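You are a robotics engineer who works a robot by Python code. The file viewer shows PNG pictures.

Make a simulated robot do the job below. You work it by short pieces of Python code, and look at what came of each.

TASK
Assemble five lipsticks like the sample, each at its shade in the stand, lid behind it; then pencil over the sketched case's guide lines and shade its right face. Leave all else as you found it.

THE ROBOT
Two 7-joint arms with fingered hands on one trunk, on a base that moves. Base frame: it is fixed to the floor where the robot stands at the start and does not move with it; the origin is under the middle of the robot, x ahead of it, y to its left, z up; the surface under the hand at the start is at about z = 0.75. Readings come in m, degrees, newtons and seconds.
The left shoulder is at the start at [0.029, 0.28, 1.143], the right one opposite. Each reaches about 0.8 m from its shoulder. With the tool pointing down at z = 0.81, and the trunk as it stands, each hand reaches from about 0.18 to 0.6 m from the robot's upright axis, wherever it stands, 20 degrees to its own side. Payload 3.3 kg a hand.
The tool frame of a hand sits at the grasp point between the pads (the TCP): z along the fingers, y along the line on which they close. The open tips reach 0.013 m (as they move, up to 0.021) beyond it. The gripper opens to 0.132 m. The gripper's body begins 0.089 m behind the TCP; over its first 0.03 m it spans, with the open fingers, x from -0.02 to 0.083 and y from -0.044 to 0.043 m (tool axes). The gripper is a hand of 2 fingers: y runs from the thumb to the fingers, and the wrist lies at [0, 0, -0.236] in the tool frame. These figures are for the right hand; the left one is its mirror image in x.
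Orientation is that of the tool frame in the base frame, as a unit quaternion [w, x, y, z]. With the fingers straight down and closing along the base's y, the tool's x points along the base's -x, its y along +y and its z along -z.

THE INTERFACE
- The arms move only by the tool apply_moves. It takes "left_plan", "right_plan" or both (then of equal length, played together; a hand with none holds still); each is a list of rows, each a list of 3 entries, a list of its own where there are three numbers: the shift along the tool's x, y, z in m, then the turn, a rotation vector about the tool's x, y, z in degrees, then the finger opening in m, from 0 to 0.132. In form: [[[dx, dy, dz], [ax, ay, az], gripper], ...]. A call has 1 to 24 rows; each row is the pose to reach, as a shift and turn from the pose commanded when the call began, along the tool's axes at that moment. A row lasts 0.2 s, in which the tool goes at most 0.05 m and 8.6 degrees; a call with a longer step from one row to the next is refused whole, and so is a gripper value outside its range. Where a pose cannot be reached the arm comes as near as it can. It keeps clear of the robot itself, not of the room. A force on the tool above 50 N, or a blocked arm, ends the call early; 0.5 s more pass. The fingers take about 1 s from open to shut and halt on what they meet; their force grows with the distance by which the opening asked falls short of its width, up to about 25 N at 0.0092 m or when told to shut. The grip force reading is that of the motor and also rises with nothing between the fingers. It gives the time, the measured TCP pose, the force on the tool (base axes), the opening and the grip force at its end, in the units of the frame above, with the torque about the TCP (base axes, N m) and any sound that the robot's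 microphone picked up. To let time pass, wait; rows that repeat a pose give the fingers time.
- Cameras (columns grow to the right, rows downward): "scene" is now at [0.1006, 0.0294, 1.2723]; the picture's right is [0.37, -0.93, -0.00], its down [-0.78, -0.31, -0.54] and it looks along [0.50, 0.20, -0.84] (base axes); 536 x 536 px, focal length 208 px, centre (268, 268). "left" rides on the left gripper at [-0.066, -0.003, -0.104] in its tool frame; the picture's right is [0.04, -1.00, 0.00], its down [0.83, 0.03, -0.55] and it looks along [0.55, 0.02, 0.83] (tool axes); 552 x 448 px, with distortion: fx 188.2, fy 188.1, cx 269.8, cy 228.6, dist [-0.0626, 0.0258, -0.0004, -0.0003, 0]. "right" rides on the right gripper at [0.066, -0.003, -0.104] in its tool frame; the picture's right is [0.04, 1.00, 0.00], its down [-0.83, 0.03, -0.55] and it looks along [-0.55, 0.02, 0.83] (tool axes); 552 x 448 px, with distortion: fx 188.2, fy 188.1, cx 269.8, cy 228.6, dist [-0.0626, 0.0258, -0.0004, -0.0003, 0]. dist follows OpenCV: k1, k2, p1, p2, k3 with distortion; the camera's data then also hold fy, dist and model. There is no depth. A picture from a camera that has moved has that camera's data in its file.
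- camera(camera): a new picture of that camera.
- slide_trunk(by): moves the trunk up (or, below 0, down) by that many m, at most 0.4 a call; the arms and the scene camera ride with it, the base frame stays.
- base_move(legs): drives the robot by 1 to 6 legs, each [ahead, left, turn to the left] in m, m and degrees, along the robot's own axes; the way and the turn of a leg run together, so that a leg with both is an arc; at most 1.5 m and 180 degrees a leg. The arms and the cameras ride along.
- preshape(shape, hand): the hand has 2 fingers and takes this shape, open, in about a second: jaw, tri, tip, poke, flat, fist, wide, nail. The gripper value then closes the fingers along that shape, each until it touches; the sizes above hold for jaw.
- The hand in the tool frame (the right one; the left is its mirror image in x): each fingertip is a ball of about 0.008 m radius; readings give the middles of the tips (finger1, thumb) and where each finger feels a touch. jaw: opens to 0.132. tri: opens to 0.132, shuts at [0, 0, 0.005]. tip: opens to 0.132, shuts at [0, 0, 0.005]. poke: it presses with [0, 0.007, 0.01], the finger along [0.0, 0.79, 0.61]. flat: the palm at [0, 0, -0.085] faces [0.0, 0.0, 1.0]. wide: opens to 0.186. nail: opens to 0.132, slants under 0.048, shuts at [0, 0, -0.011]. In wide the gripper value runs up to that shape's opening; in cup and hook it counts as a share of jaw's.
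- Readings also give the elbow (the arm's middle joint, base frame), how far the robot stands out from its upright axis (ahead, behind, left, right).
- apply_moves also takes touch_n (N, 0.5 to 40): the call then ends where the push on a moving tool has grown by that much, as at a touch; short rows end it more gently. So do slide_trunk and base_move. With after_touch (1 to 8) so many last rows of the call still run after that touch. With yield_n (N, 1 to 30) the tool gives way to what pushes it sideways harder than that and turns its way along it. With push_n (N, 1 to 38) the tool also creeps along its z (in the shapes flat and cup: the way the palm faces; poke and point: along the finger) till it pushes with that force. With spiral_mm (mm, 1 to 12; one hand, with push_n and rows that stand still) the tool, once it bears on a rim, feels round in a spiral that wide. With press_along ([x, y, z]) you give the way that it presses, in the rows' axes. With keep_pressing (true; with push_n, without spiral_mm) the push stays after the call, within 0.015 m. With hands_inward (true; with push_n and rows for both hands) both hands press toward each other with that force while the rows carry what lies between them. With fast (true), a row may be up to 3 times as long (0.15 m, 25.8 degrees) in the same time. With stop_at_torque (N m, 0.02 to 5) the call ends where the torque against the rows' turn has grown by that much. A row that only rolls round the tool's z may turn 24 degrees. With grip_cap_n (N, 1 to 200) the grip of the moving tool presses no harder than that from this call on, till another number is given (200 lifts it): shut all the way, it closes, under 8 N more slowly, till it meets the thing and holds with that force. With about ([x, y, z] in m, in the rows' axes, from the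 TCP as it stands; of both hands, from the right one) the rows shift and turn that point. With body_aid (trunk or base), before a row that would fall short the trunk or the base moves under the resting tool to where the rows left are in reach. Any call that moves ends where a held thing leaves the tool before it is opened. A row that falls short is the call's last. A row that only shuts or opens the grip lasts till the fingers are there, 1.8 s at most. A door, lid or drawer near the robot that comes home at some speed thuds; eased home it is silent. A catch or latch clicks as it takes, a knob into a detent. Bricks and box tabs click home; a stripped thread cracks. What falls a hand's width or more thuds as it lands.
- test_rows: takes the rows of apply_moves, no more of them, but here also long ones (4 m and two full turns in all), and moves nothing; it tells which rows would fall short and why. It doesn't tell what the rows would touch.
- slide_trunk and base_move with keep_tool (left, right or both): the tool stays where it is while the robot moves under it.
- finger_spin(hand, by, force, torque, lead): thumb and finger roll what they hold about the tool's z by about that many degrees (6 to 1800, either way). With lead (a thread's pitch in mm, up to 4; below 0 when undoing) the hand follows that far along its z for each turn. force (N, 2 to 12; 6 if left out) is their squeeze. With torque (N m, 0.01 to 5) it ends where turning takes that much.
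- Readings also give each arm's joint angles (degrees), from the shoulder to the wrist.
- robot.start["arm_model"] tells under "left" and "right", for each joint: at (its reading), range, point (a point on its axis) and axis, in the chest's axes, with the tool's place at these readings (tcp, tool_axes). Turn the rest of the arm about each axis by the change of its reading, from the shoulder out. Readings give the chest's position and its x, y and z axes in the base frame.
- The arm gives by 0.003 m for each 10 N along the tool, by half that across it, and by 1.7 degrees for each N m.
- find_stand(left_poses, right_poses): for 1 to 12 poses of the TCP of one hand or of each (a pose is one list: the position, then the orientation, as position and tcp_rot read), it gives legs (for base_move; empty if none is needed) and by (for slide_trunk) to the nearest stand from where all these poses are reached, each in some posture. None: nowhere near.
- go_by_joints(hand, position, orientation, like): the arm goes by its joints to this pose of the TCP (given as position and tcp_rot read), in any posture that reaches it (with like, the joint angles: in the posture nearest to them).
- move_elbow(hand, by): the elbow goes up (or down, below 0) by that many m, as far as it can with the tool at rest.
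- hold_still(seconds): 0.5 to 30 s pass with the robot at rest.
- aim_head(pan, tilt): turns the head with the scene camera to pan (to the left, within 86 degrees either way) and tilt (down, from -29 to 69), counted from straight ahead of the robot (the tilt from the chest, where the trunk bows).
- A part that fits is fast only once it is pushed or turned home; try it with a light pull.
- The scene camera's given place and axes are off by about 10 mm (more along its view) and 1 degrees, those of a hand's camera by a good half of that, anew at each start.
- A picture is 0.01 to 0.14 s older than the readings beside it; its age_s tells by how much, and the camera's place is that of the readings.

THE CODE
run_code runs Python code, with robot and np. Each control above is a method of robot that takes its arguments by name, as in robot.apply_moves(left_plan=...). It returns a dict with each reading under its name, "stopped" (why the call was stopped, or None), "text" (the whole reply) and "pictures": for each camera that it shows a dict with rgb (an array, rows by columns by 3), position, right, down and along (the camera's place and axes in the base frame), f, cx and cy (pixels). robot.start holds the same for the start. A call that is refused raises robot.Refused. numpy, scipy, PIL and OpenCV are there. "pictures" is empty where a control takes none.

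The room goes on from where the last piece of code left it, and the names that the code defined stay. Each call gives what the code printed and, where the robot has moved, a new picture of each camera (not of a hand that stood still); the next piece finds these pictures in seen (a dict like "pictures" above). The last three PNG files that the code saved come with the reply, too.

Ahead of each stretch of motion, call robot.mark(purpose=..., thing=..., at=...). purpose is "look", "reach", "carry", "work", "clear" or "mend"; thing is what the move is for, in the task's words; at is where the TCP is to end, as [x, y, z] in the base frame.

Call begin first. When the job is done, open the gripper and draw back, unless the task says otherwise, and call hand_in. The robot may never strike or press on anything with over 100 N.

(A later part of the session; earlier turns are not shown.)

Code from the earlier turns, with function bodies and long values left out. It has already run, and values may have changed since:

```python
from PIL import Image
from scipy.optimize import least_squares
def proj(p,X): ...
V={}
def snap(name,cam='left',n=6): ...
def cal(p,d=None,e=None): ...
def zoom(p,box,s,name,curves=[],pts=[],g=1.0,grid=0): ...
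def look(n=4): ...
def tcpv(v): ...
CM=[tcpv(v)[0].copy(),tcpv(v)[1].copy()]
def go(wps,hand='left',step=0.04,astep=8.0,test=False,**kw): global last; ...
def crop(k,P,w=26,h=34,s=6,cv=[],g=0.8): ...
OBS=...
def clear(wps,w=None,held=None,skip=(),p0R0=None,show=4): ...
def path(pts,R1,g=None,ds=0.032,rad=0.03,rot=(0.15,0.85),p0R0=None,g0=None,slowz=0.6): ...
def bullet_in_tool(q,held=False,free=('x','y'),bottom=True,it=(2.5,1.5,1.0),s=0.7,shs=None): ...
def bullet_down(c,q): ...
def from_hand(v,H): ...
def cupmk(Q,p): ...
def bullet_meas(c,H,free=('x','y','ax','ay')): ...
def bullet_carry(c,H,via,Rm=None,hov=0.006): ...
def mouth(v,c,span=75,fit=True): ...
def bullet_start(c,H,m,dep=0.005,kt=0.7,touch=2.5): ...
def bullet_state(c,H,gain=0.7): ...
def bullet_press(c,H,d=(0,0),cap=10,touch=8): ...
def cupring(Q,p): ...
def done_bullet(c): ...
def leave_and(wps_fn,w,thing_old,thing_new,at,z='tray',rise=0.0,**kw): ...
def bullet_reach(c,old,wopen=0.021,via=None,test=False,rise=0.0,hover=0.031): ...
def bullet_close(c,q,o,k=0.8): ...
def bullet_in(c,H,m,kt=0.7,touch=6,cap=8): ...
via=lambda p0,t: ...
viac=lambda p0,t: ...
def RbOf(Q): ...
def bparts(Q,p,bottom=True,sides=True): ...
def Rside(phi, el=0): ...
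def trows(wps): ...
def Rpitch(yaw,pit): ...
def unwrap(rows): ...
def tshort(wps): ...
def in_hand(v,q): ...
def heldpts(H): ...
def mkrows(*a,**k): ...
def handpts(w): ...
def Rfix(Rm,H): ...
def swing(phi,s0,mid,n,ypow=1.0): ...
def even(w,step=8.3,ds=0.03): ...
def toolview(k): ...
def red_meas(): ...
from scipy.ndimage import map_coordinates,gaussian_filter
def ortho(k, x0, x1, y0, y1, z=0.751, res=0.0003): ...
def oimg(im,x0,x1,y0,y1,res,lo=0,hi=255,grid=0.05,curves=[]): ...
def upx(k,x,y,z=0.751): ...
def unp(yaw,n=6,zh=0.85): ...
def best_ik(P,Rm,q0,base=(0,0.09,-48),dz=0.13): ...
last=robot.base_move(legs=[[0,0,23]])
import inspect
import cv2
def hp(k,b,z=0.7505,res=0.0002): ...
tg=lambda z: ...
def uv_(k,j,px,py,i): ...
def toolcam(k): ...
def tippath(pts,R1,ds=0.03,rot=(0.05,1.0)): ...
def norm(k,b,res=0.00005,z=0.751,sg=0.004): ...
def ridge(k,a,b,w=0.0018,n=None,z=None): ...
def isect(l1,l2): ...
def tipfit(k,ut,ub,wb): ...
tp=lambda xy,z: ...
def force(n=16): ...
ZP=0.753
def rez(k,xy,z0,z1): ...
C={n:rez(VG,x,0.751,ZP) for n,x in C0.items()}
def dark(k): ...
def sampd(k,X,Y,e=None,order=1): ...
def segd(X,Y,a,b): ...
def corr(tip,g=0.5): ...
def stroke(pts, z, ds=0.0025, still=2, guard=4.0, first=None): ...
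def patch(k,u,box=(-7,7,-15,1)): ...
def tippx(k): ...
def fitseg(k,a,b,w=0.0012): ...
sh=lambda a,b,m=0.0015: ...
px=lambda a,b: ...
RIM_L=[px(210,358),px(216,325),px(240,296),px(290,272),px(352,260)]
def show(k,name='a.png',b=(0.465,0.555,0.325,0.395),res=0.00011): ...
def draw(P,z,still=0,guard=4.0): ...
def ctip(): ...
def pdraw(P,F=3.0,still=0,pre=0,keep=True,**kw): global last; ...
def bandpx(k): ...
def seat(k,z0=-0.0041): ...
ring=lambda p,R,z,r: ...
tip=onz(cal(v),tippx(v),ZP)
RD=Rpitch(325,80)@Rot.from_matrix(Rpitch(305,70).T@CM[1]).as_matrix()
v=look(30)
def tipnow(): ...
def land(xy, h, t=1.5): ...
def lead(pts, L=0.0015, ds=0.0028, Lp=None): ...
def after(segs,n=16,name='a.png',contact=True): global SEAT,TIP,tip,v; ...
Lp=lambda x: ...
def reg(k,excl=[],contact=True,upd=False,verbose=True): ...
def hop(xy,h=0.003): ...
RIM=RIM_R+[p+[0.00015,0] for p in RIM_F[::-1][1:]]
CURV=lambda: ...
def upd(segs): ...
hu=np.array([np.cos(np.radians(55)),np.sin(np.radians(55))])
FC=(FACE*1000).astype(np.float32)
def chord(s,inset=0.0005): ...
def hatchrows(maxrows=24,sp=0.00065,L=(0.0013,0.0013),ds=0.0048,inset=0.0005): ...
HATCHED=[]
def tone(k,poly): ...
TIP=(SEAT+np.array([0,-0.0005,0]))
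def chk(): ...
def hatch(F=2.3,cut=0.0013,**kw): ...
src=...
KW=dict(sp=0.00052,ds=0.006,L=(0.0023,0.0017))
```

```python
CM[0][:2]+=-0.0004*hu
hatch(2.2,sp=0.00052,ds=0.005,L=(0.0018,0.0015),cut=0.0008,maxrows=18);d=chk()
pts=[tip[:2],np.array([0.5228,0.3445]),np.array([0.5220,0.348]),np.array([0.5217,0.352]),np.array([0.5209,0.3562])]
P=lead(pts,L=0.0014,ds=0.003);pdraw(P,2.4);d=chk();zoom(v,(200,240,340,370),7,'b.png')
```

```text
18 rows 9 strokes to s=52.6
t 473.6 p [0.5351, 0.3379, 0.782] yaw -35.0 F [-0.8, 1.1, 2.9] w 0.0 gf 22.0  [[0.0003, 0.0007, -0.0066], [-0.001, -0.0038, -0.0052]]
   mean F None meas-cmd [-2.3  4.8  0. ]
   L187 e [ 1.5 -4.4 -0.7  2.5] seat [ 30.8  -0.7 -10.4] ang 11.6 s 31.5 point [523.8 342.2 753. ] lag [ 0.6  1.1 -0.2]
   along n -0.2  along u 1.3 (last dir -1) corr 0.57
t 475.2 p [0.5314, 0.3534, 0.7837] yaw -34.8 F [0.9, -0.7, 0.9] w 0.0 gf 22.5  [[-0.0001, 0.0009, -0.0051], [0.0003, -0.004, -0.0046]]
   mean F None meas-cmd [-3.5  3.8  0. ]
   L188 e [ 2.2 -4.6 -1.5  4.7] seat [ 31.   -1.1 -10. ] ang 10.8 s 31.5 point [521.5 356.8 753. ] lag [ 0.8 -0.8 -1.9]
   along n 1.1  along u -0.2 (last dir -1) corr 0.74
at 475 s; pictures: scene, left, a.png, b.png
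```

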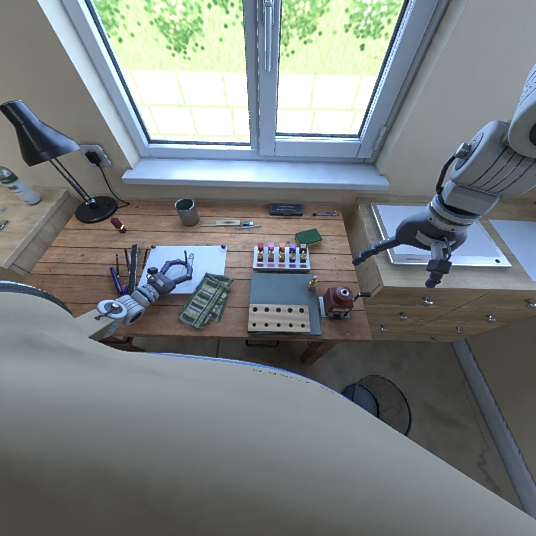

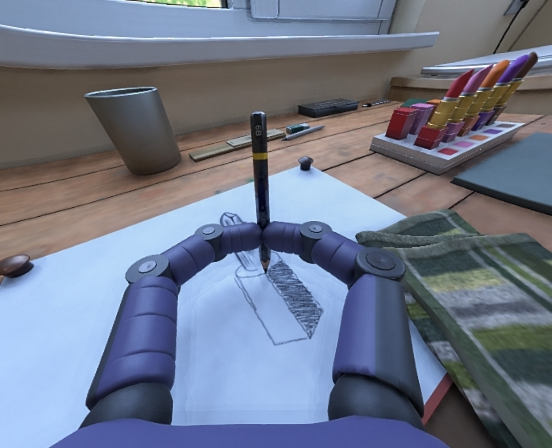

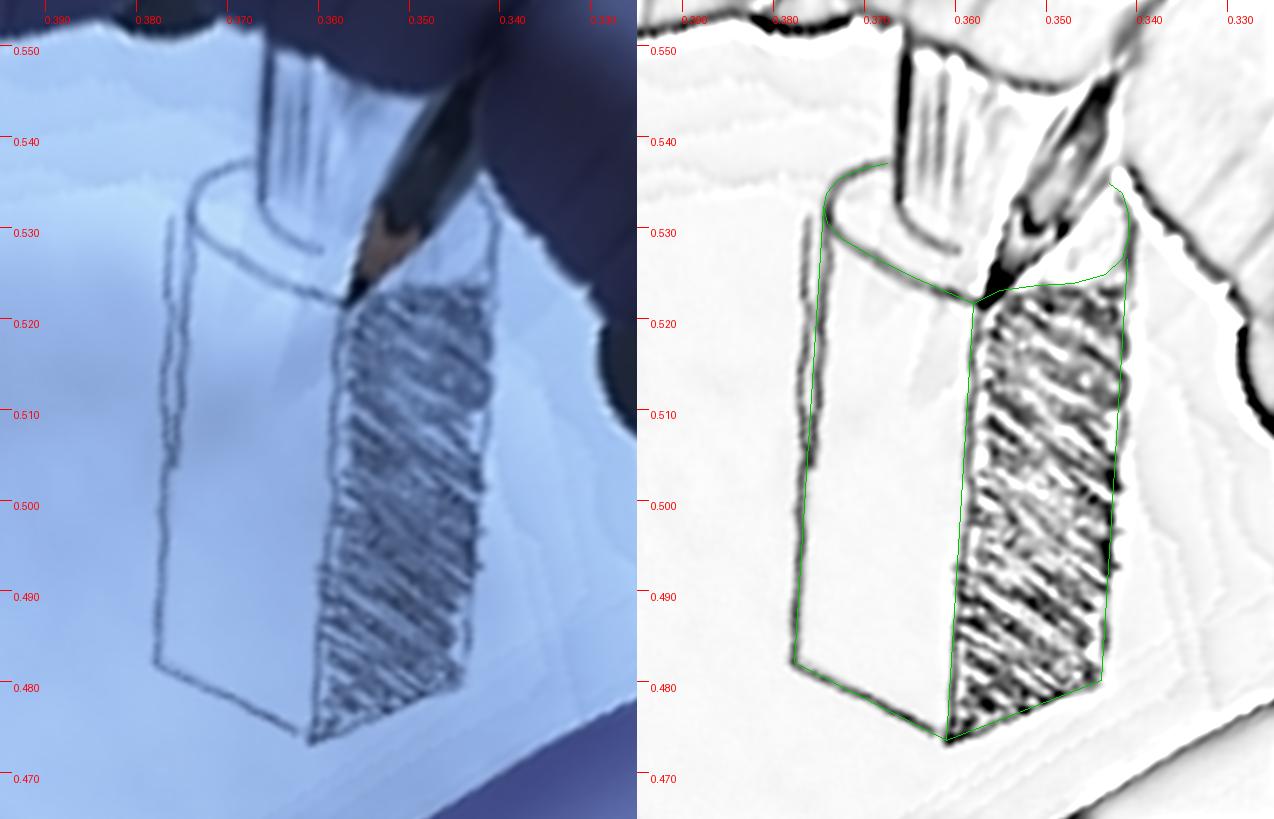

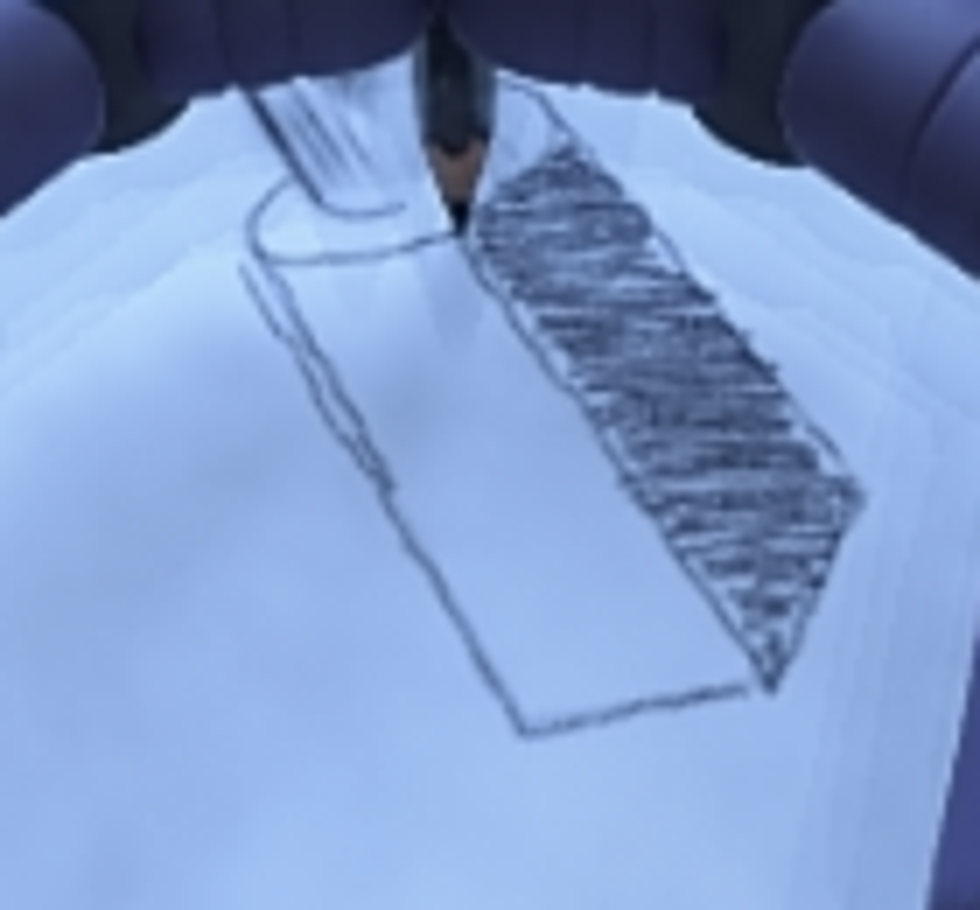

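```python
Mp=lambda x,o:np.array([x,np.interp(x,[C['BM'][0],C['TM'][0]],[C['BM'][1],C['TM'][1]])-o])
pts=[tip[:2],Mp(0.518,0.0013),Mp(0.492,0.0011),Mp(0.4775,0.0012)];P=lead(pts,L=0.0017,ds=0.003)
pdraw(P,2.6);d=chk()
lagv=(tip-ctip())[:2];print(lagv)
```

```text
t 478.9 p [0.4876, 0.355, 0.783] yaw -35.4 F [1.1, -0.1, 2.3] w 0.0 gf 22.2  [[0.0012, 0.0013, -0.005], [0.0005, -0.0045, -0.0056]]
   mean F None meas-cmd [-2.5  3.3  0. ]
   L189 e [ 2.8 -5.3 -1.2  6.2] seat [ 30.7  -0.7 -10.4] ang 11.6 s 31.4 point [477.6 358.6 753. ] lag [ 1.8 -1.1 -1.2]
   along n 2.1  along u 0.2 (last dir -1) corr 0.67
[ 0.0018 -0.0011]
at 479 s; pictures: scene, left, a.png
```

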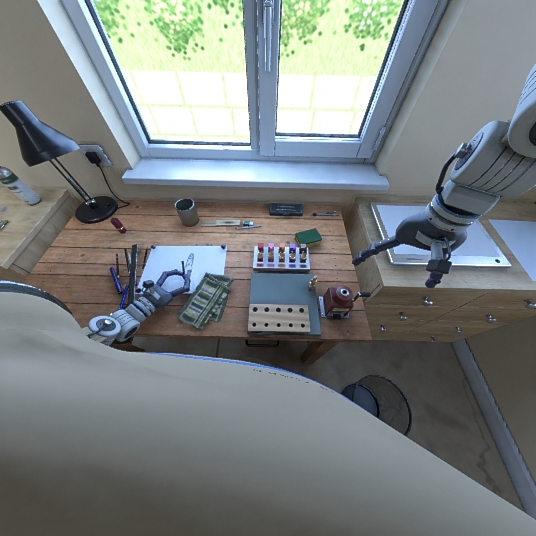

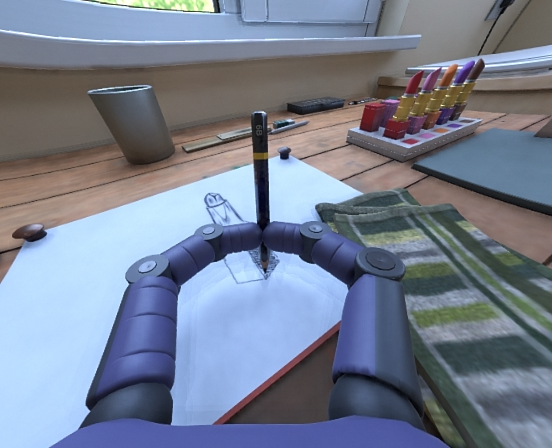

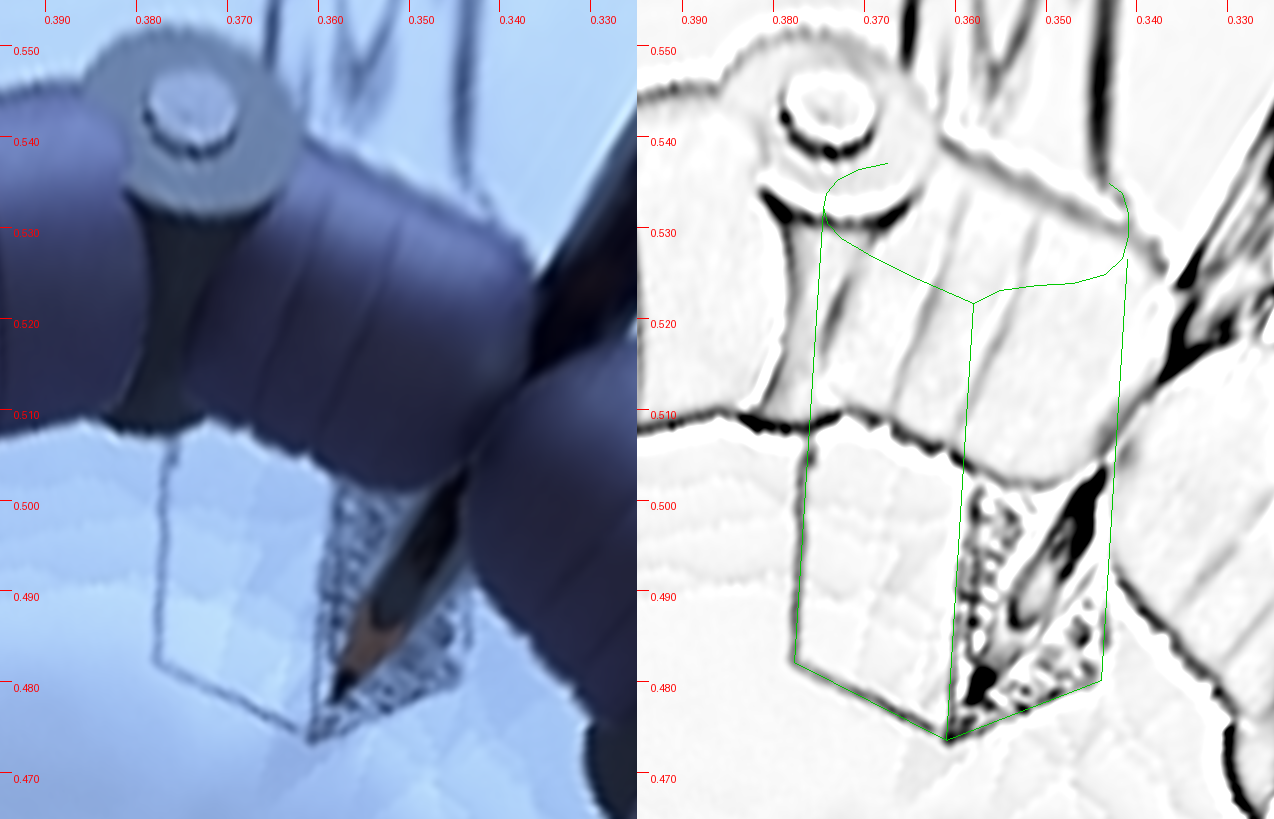

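```python
CM[0][:2]+=np.array([0.0001,-0.0006])
robot.mark(purpose='work',thing='guide lines of the sketched case',at=tp(C['BM'],ZP).tolist())
eb=C['BM']+(C['BL']-C['BM'])*0.24
pts=[tip[:2],C['BM']+[0.0004,-0.0002],eb];P=lead(pts,L=0.0012,ds=0.0014);print(len(P))
pdraw(P,2.6,still=1);d=chk()
```

```text
8
t 480.8 p [0.4875, 0.362, 0.7839] yaw -34.6 F [0.4, -1.6, 2.5] w 0.0 gf 21.8  [[0.0002, 0.0014, -0.0053], [0.0009, -0.0041, -0.005]]
   mean F None meas-cmd [-2.8  3.8  0. ]
   L190 e [ 2.1 -5.1 -1.3  4.4] seat [30.8 -1.  -9.6] ang 10.1 s 31.3 point [477.5 364.5 753. ] lag [ 1.4 -1.6 -2.1]
   along n 2.0  along u -0.5 (last dir -1) corr 0.72
at 481 s; pictures: scene, left, a.png
```

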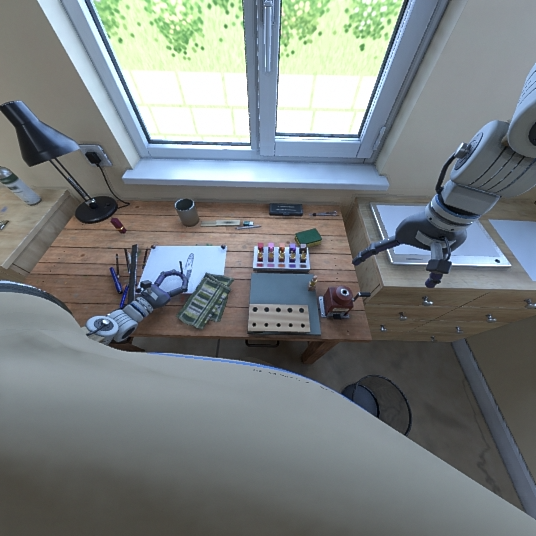

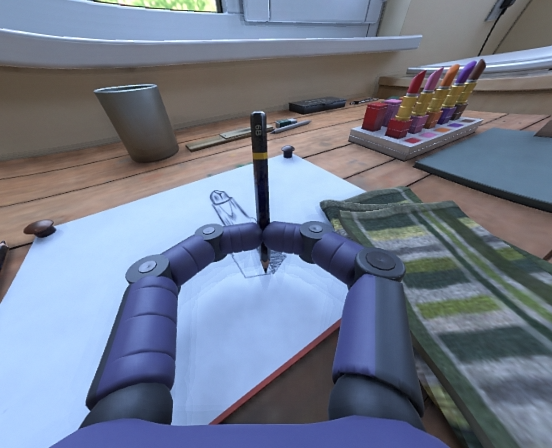

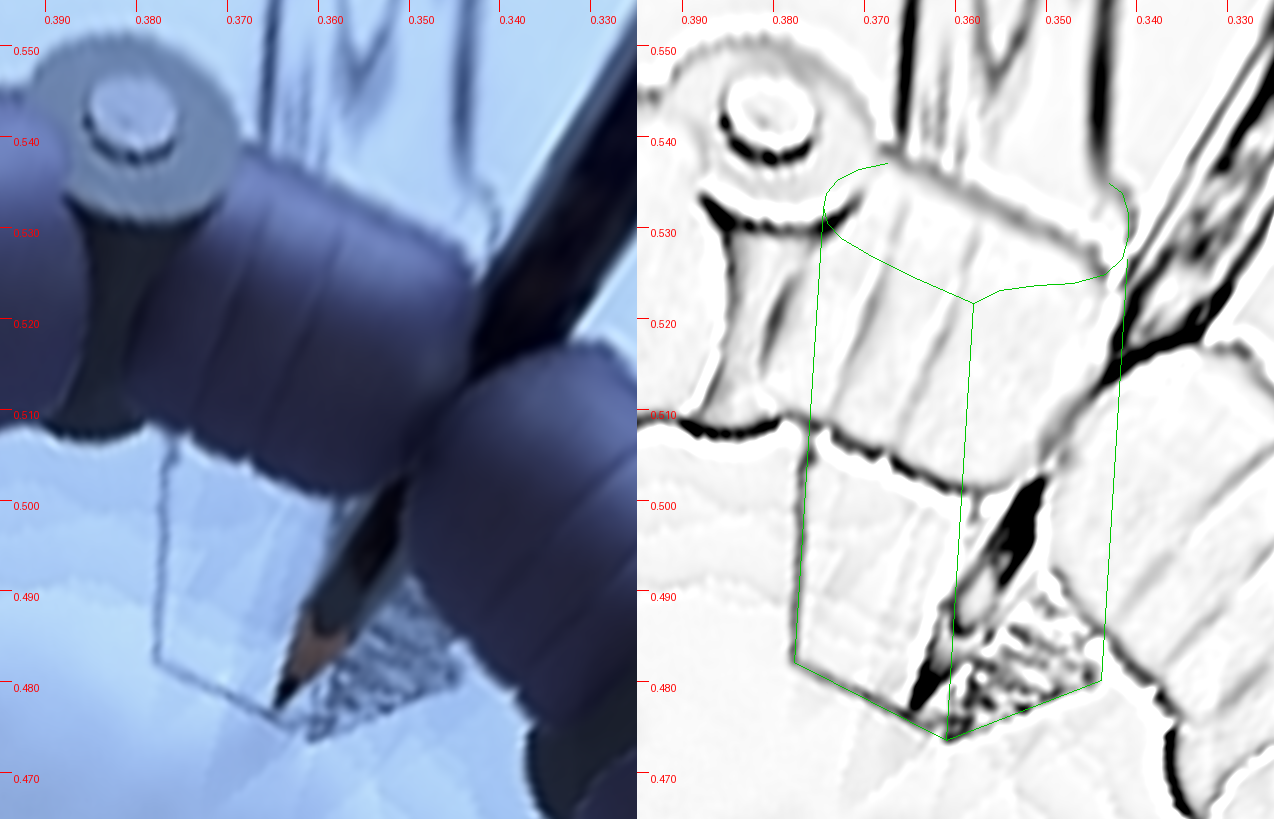

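```python
c=ctip();CM[0][2]+=ZP-0.0007-c[2];c=ctip()
H1=np.array([0.531,0.349,0.771])
robot.mark(purpose='carry',thing='pencil',at=(H1-RD@TIP).tolist())
w=tippath([c+[0,0,0.014],H1],RD,ds=0.016);go([(a,R,0.0) for a,R,_ in w])
after(HATCHED[::2],n=60,contact=False);zoom(v,(190,215,350,385),6,'b.png');VF=v
bx=(0.465,0.545,0.33,0.39);im=ortho(v,*bx,z=ZP,res=0.00008);oimg(im,*bx,0.00008,lo=40,hi=235,grid=0.01).save('c.png')
```

```text
t 482.2 p [0.5445, 0.3447, 0.8007] yaw -35.2 F [-1.0, -0.3, 0.0] w 0.0 gf 21.9  [[0.0003, 0.0007, -0.0051], [0.0008, -0.0038, -0.0053]]
   L191 e [ 1.8 -4.8 -0.7  6.1] seat [31.  -0.8 -9.7] ang 10.2 s 31.5 point [533.9 348.1 771.6] lag [ 2.9 -0.9  0.6]
at 482 s; pictures: scene, left, a.png, b.png, c.png
```

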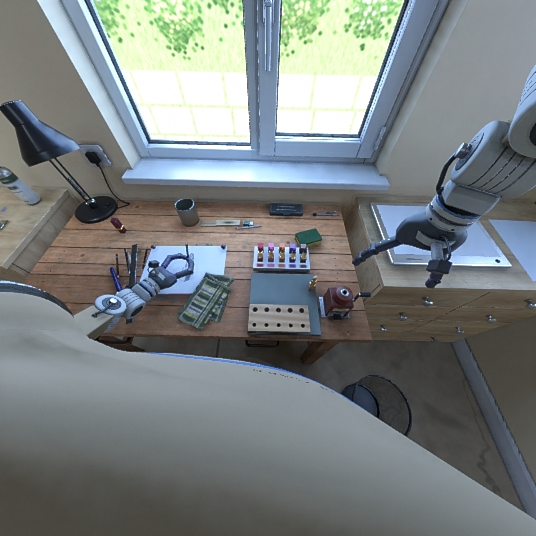

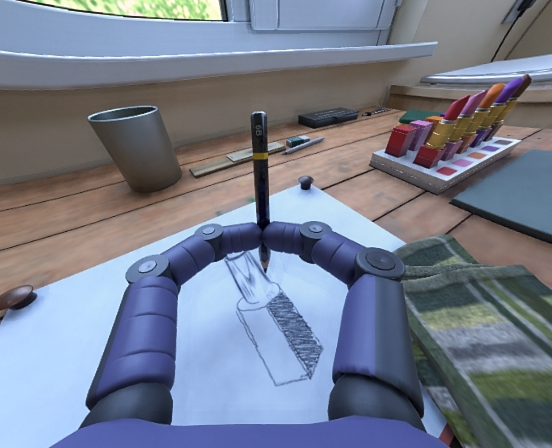

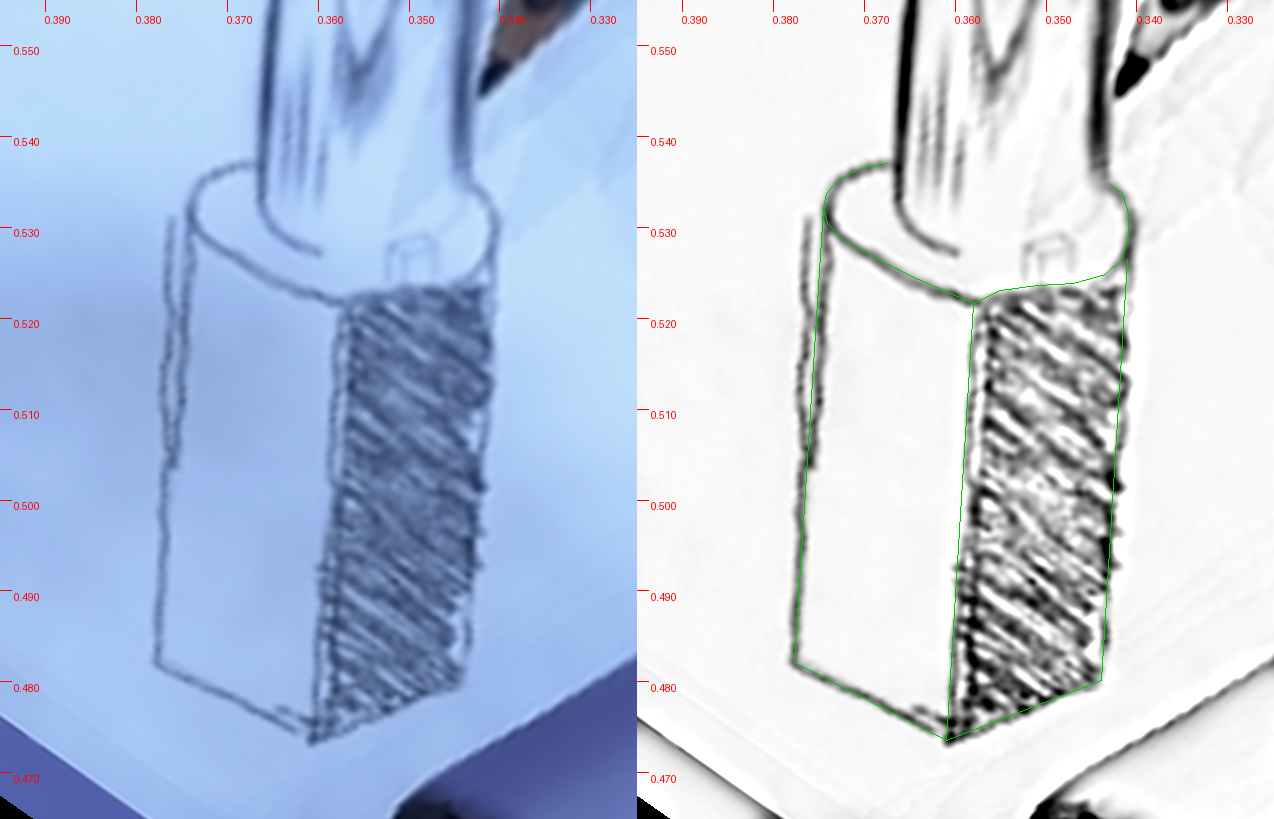

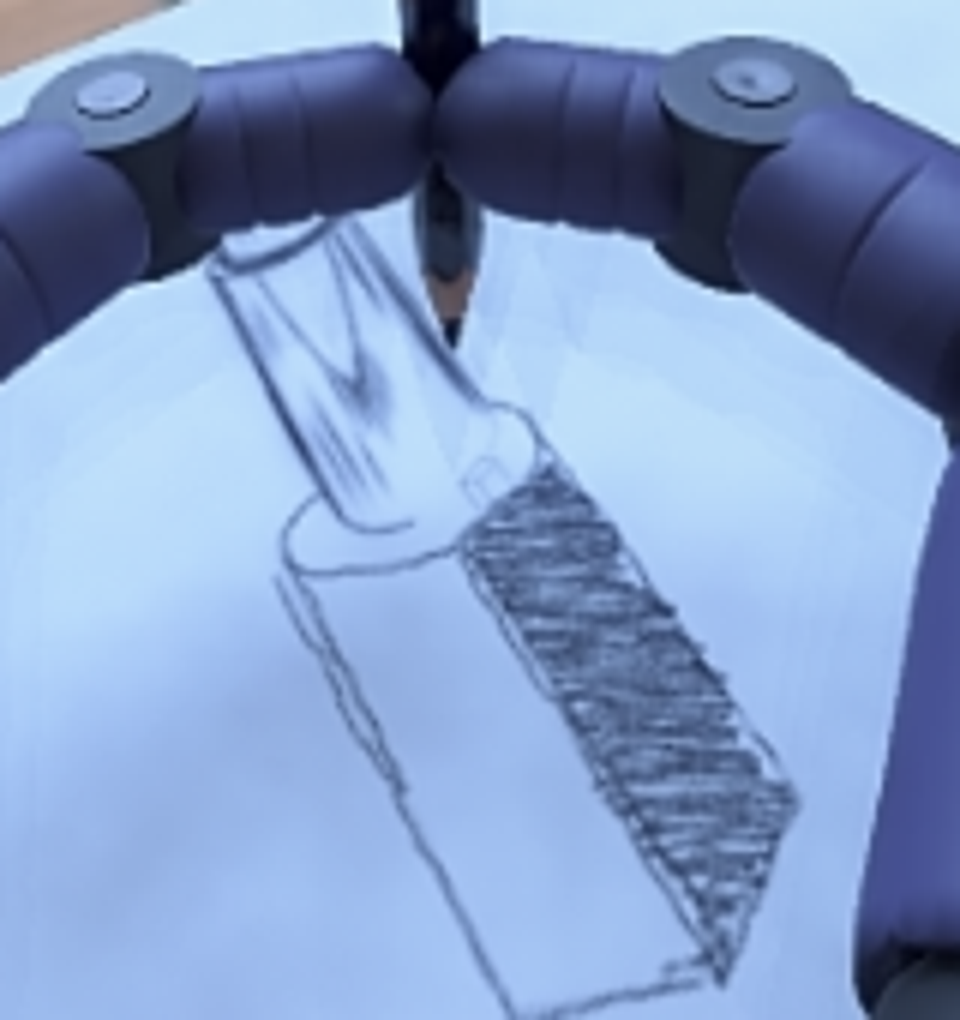

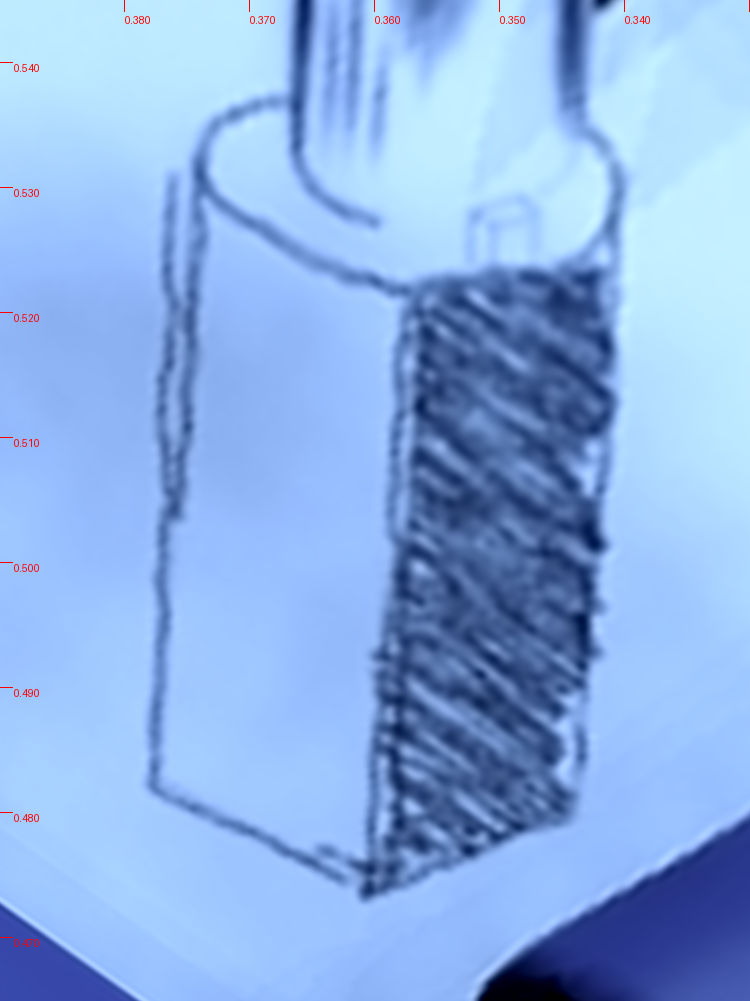

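```python
p=cal(VF);g=V[VF]['f32'].mean(-1)
def gray(P): u=proj(p,np.c_[P,np.full(len(P),ZP)]);return map_coordinates(g,[u[:,1],u[:,0]],order=3)
# paper brightness model from blank spots
rs=np.random.RandomState(0);Q=np.c_[rs.uniform(0.468,0.545,6000),rs.uniform(0.334,0.385,6000)]
dl=np.minimum.reduce([segd(Q[:,0],Q[:,1],a,b) for c in CURV() for a,b in zip(c[:-1],c[1:])]);ins=np.array([cv2.pointPolygonTest(FC,(float(a*1000),float(b*1000)),False)>0 for a,b in Q])
m=(dl>0.004)&~ins&~((Q[:,0]>0.524)&(Q[:,1]>0.339)&(Q[:,1]<0.371))&(gray(Q)>150);F_=lambda P:np.stack([((P[:,0]-.5)*30)**i*((P[:,1]-.36)*30)**j for i in range(4) for j in range(4-i)],1)
co=np.linalg.lstsq(F_(Q[m]),gray(Q[m]),rcond=None)[0];dk=lambda P:1-gray(P)/(F_(P)@co)
for n,c in {'left':[C['BL'],C['TL']],'mid':[C['BM'],C['TM']],'right':[C['BR'],C['TR']],'botL':[C['BL'],C['BM']],'botR':[C['BM'],C['BR']],'rim':RIM,'arcL':RIM_L}.items():
    c=np.array(c);s=np.r_[0,np.cumsum(np.linalg.norm(np.diff(c,axis=0),axis=1))];o=[]
    for x in np.arange(0.001,s[-1],0.002):
        at=lambda x:np.array([np.interp(x,s,c[:,0]),np.interp(x,s,c[:,1])]);t=at(x+0.0005)-at(x-0.0005);t/=np.linalg.norm(t);nn=np.array([-t[1],t[0]])
        o.append(np.mean([dk(at(x+e)+np.linspace(-0.0009,0.0009,19)[:,None]*nn).max() for e in (-0.0006,0,0.0006)]))
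    print(n,(np.array(o)*100).round().astype(int))
f=dk(Q[ins]);print('face',np.percentile(f,[2,5,10,25,50,75]).round(2),(f>0.15).mean(),(f>0.25).mean())
```

```text
left [29 22 28 27 22 25 28 27 26 27 30 37 31 34 37 32 31 32 37 34 29 23 23 25 38]
mid [50 35 35 28 31 35 38 39 41 41 34 29 31 24 26 26 26 29 29 28 29 23 28 27]
right [37 16 36 19 21 48 56 67 54 56 51 60 41 27 24 55 51 47 54 43 38 32 17]
botL [23 28 23 30 30 31 34 31 20]
botR [48 44 29 30 48 41 51 38 42]
rim [21 14 24 27 30 17 27 37 36 31 33 34 29 30 31 24 19 17 21 24 23 25 37]
arcL [23 20 23 21 19]
face [0.08 0.14 0.2  0.3  0.38 0.45] 0.9458333333333333 0.8325
at 482 s; pictures: none, as the robot has not moved
```

```python
t,b,m=seat(VF);TIP=t;PAX=(b-t)/np.linalg.norm(b-t);print(TIP,PAX)
HELD=np.array([np.r_[TIP+PAX*s,min(0.004,0.0003+s*0.3)] for s in np.linspace(0,0.095,20)])
CM[0]=np.array(last['left_position'])
want=np.array([np.cos(np.radians(232))*np.cos(np.radians(7.5)),np.sin(np.radians(232))*np.cos(np.radians(7.5)),np.sin(np.radians(7.5))])
s=least_squares(lambda x:Rpitch(*x)@PAX-want,[232,17]).x;RL=Rpitch(*s);print(s)
TL_=np.array([0.5200,0.3595,0.7545])
w=tippath([np.array([0.526,0.354,0.783]),TL_+[0,0,0.022],TL_+[0,0,0.006]],RL,rot=(0.0,0.72));w=[(a,R,0.0) for a,R,_ in w]
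OBS['cloth']=('b',0.37,0.27,0.1,0.075,0,0.763)
print(len(w));clear(w,w=0.002,held=HELD);go(w,test=True)
print([np.round((a+R@TIP)[2],4) for a,R,_ in w]);print([np.round((a+R@(TIP+0.095*PAX))[2],4) for a,R,_ in w])
```

```text
[ 0.031  -0.0008 -0.0097] [-0.9838 -0.0211  0.1781]
[233.2207  17.7624]
15
clear [(4.0, 'cloth'), (8.0, 'table'), (148.2, 'mat'), (168.0, 'stand')]
15 ['every row is in reach', 'left fingertips at the last pose, as now bent (base frame): [[0.506, 0.332, 0.77], [0.494, 0.342, 0.771]]']
[np.float64(0.7734), np.float64(0.775), np.float64(0.7766), np.float64(0.7781), np.float64(0.7795), np.float64(0.7806), np.float64(0.7809), np.float64(0.7803), np.float64(0.7792), np.float64(0.7778), np.float64(0.7763), np.float64(0.7747), np.float64(0.773), np.float64(0.7712), np.float64(0.7605)]
[np.float64(0.8601), np.float64(0.8585), np.float64(0.8562), np.float64(0.8532), np.float64(0.8496), np.float64(0.8451), np.float64(0.8395), np.float64(0.8326), np.float64(0.8251), np.float64(0.8173), np.float64(0.8093), np.float64(0.8013), np.float64(0.7935), np.float64(0.786), np.float64(0.7729)]
at 482 s; pictures: scene
```

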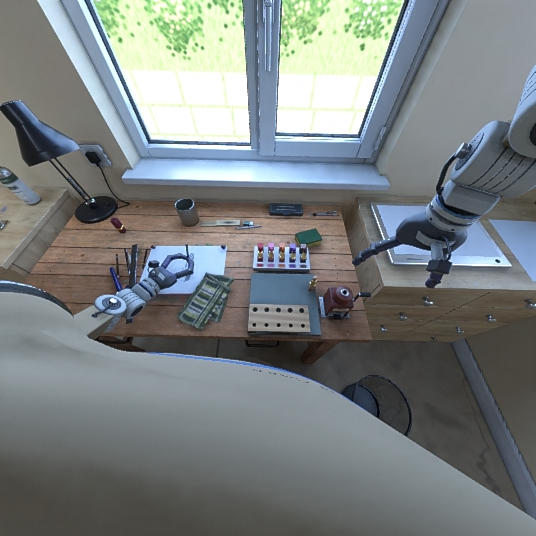

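```python
robot.mark(purpose='carry',thing='pencil',at=(TL_-RL@TIP).tolist())
go(w);v=look(8);print(tcpv(v)[0]+tcpv(v)[1]@TIP,tippx(v),bandpx(v));zoom(v,(160,80,380,320),4,'a.png')
```

```text
t 486.3 p [0.4988, 0.3335, 0.7623] yaw -126.9 F [0.3, 0.4, 0.0] w 0.0 gf 21.5  [[0.0007, 0.0007, -0.0052], [0.0008, -0.0034, -0.0052]]
[0.5174 0.3596 0.7622] [270.2784 268.8986] [258.7972 155.0397]
at 486 s; pictures: scene, left, a.png
```

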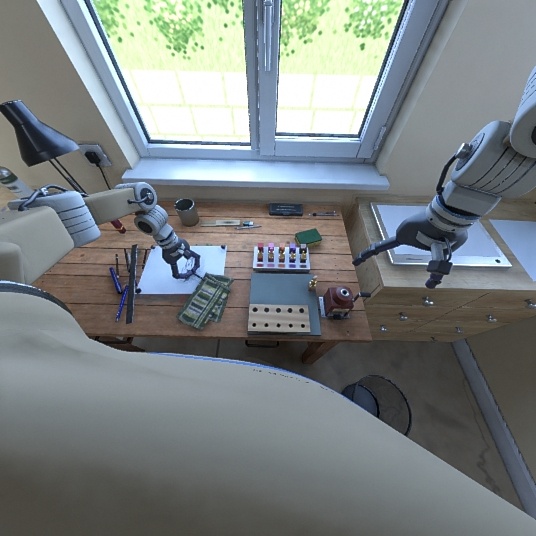

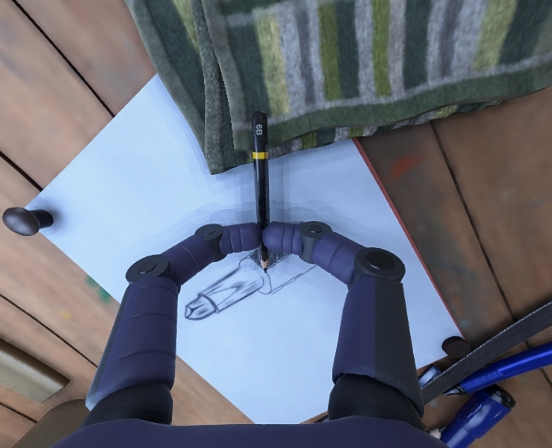

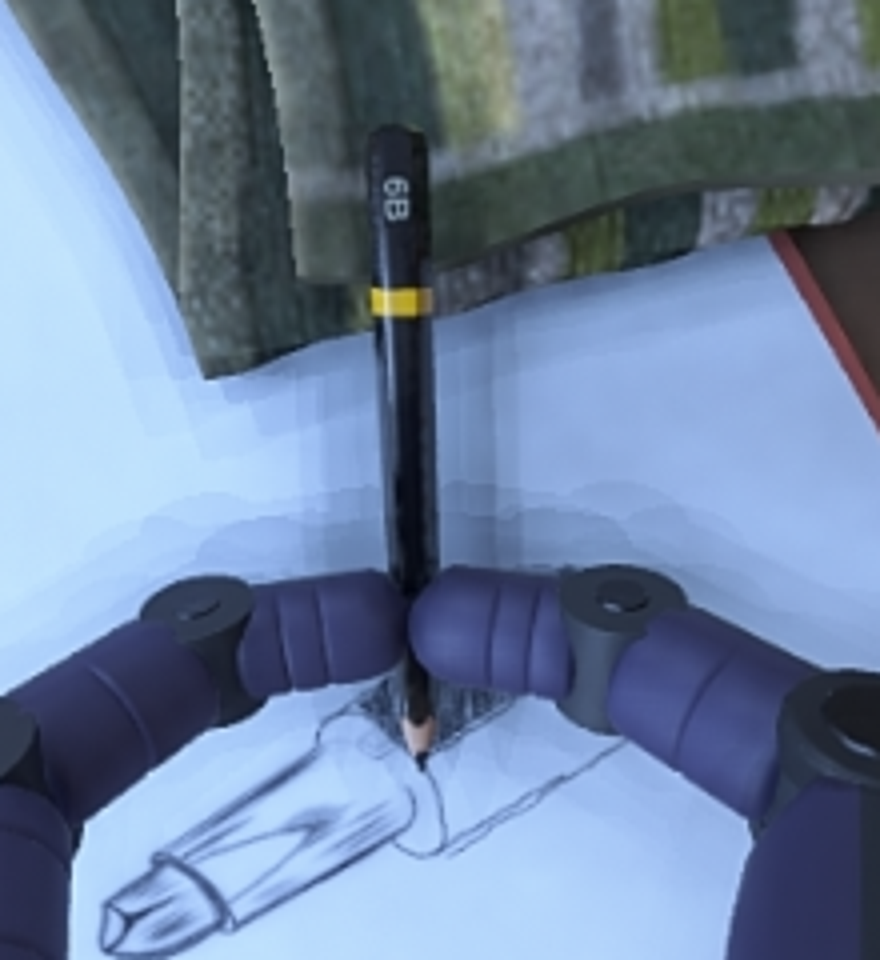

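```python
p0=CM[0].copy()
go([(p0+[0.001,0,-0.004],None,0.0,2),(p0+[0.001,0,-0.0095],None,0.0,11)],touch_n=1.5)
v=look(8);print(tcpv(v)[0]+tcpv(v)[1]@TIP,bandpx(v));zoom(v,(160,80,380,320),4,'a.png')
```

```text
t 488.6 p [0.5011, 0.3329, 0.7551] yaw -126.7 F [0.3, 1.1, 0.1] w 0.0 gf 22.2 STOP stopped in row 9 (left hand): the force on the tool changed by as much as w [[-0.0001, 0.0017, -0.0041], [0.0015, -0.0042, -0.0052]]
[0.5196 0.359  0.755 ] [258.7644 154.938 ]
at 489 s; pictures: scene, left, a.png
```

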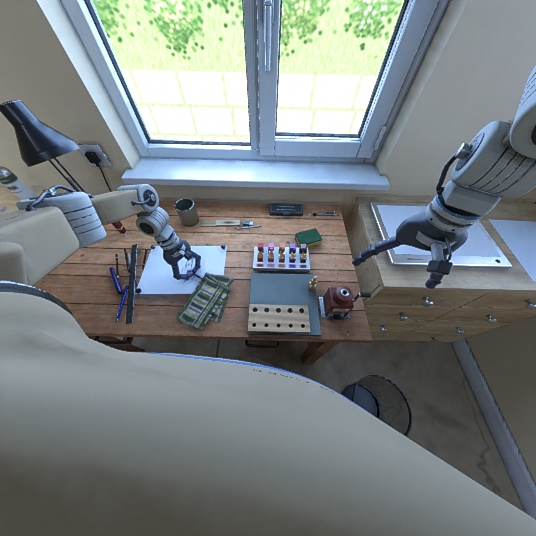

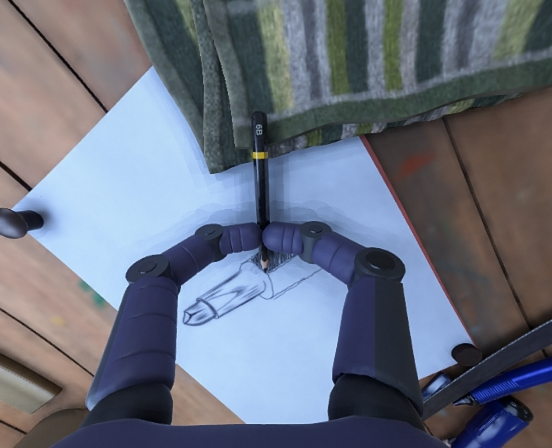

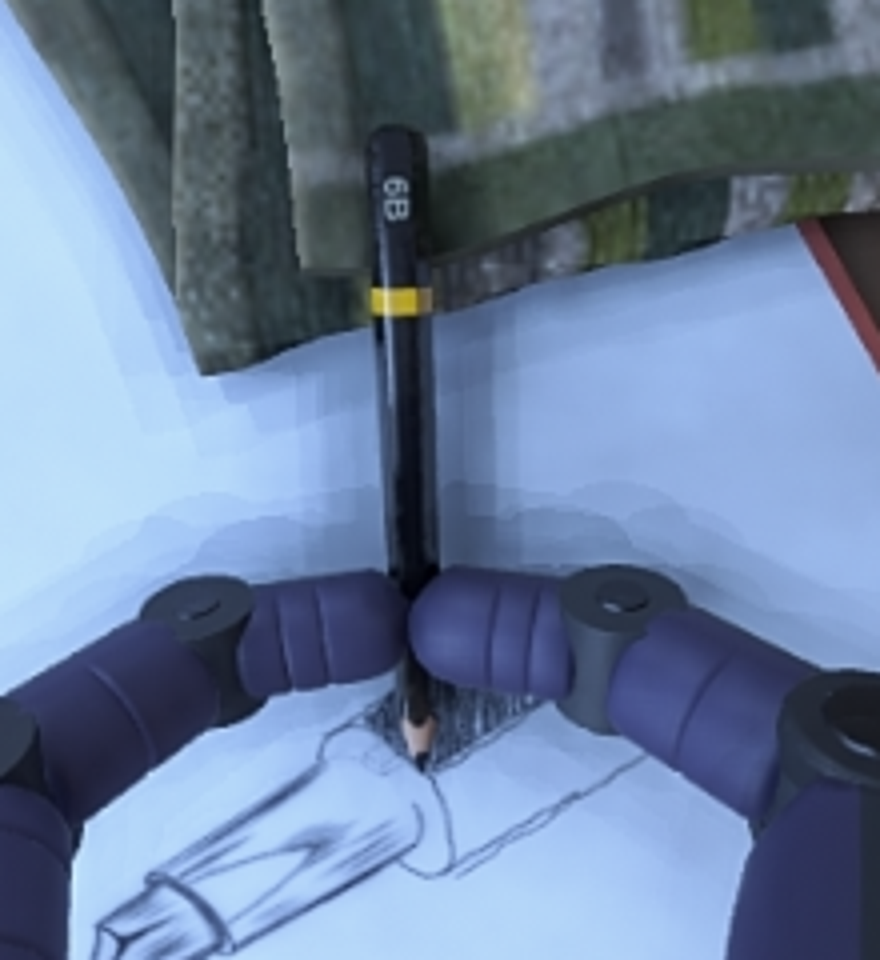

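```python
p0=CM[0].copy();END=np.array([0.44,0.36,0.93])
robot.mark(purpose='clear',thing='pencil',at=END.tolist())
go([(None,None,0.022,3),(None,None,0.022,1),(p0+[0,0,0.02],None,0.022,2)],grip_cap_n=200)
v=look(6);zoom(v,(160,80,380,320),4,'a.png')
```

```text
t 491.2 p [0.5008, 0.3338, 0.7771] yaw -126.7 F [0.9, 0.0, -0.2] w 0.0204 gf 0.0
at 491 s; pictures: scene, left, a.png
```

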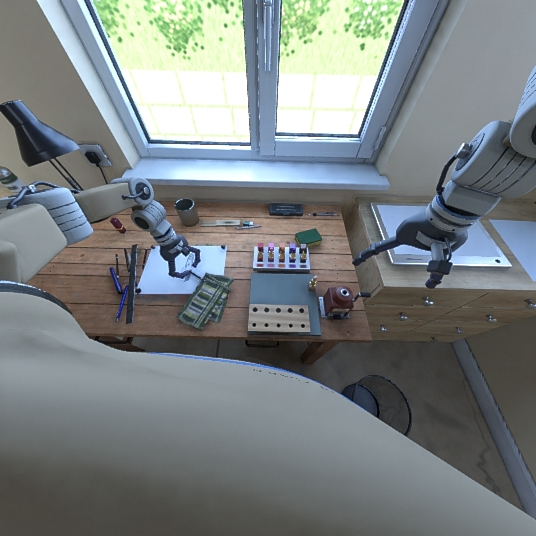

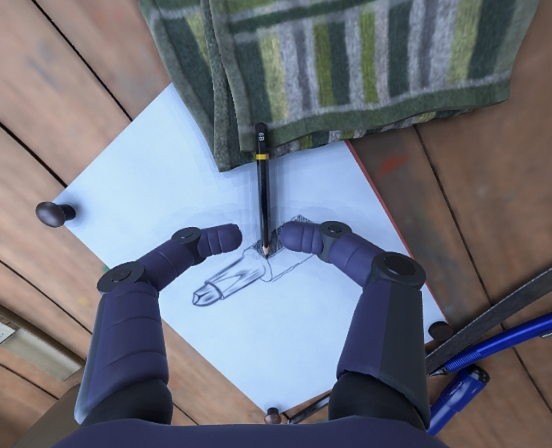

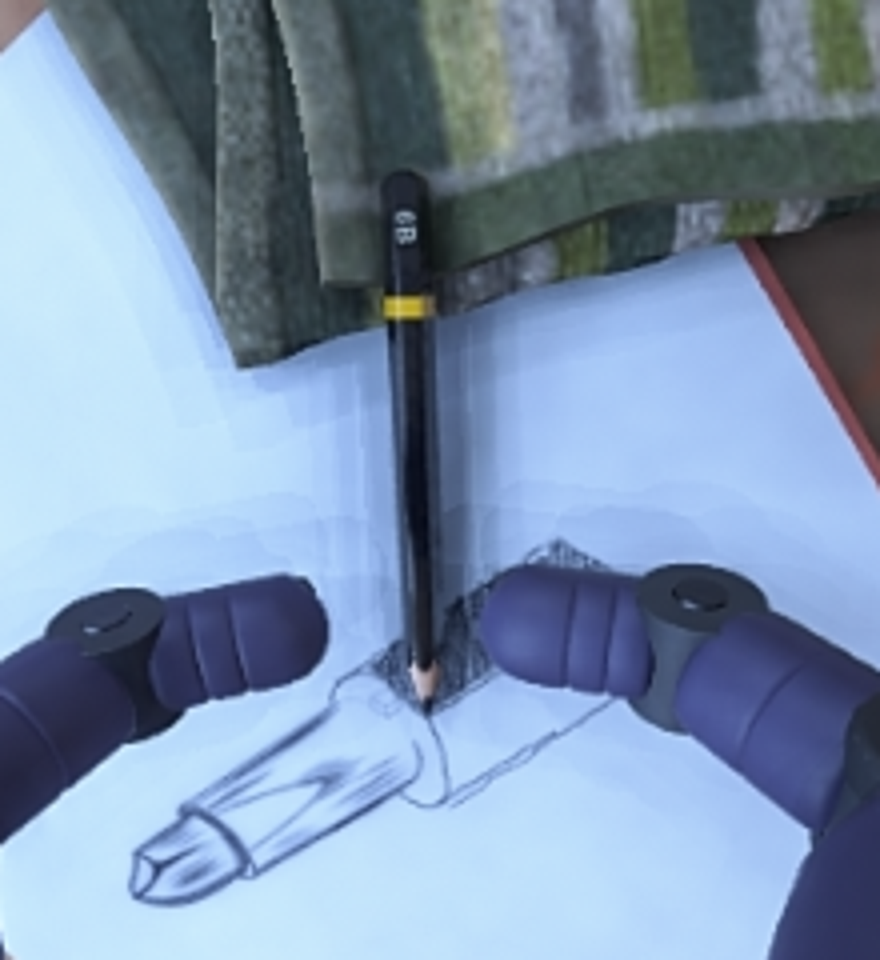

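```python
END=np.array([0.46,0.34,0.93]);RE=Rpitch(285,45)
w=path([CM[0]+[0,0,0.07],END],RE,0.12,rot=(0.2,1.0));clear(w);print(tshort(w))
robot.mark(purpose='clear',thing='pencil',at=END.tolist())
go(w);v=look(20);zoom(v,(0,0,552,448),2,'a.png')
snap('S210','scene',16);snap('R210','right',12)
I=Image.new('RGB',(1200,1200));I.paste(zoom(V['S210'],(235,225,335,340),6,None),(0,0));I.paste(crop(v,(0.53,0.01,0.80),w=50,h=57,s=6),(600,0));I.paste(zoom(V['R210'],(310,160,490,235),6.6,None),(0,700));I.save('b.png')
```

```text
clear [(21.3, 'cloth'), (28.0, 'table'), (182.4, 'mat'), (198.1, 'stand')]
every row is in reach
t 494.2 p [0.4572, 0.3395, 0.9308] yaw -74.8 F [0.5, -0.3, 0.0] w 0.1192 gf 0.1
at 494 s; pictures: scene, left, a.png, b.png
```

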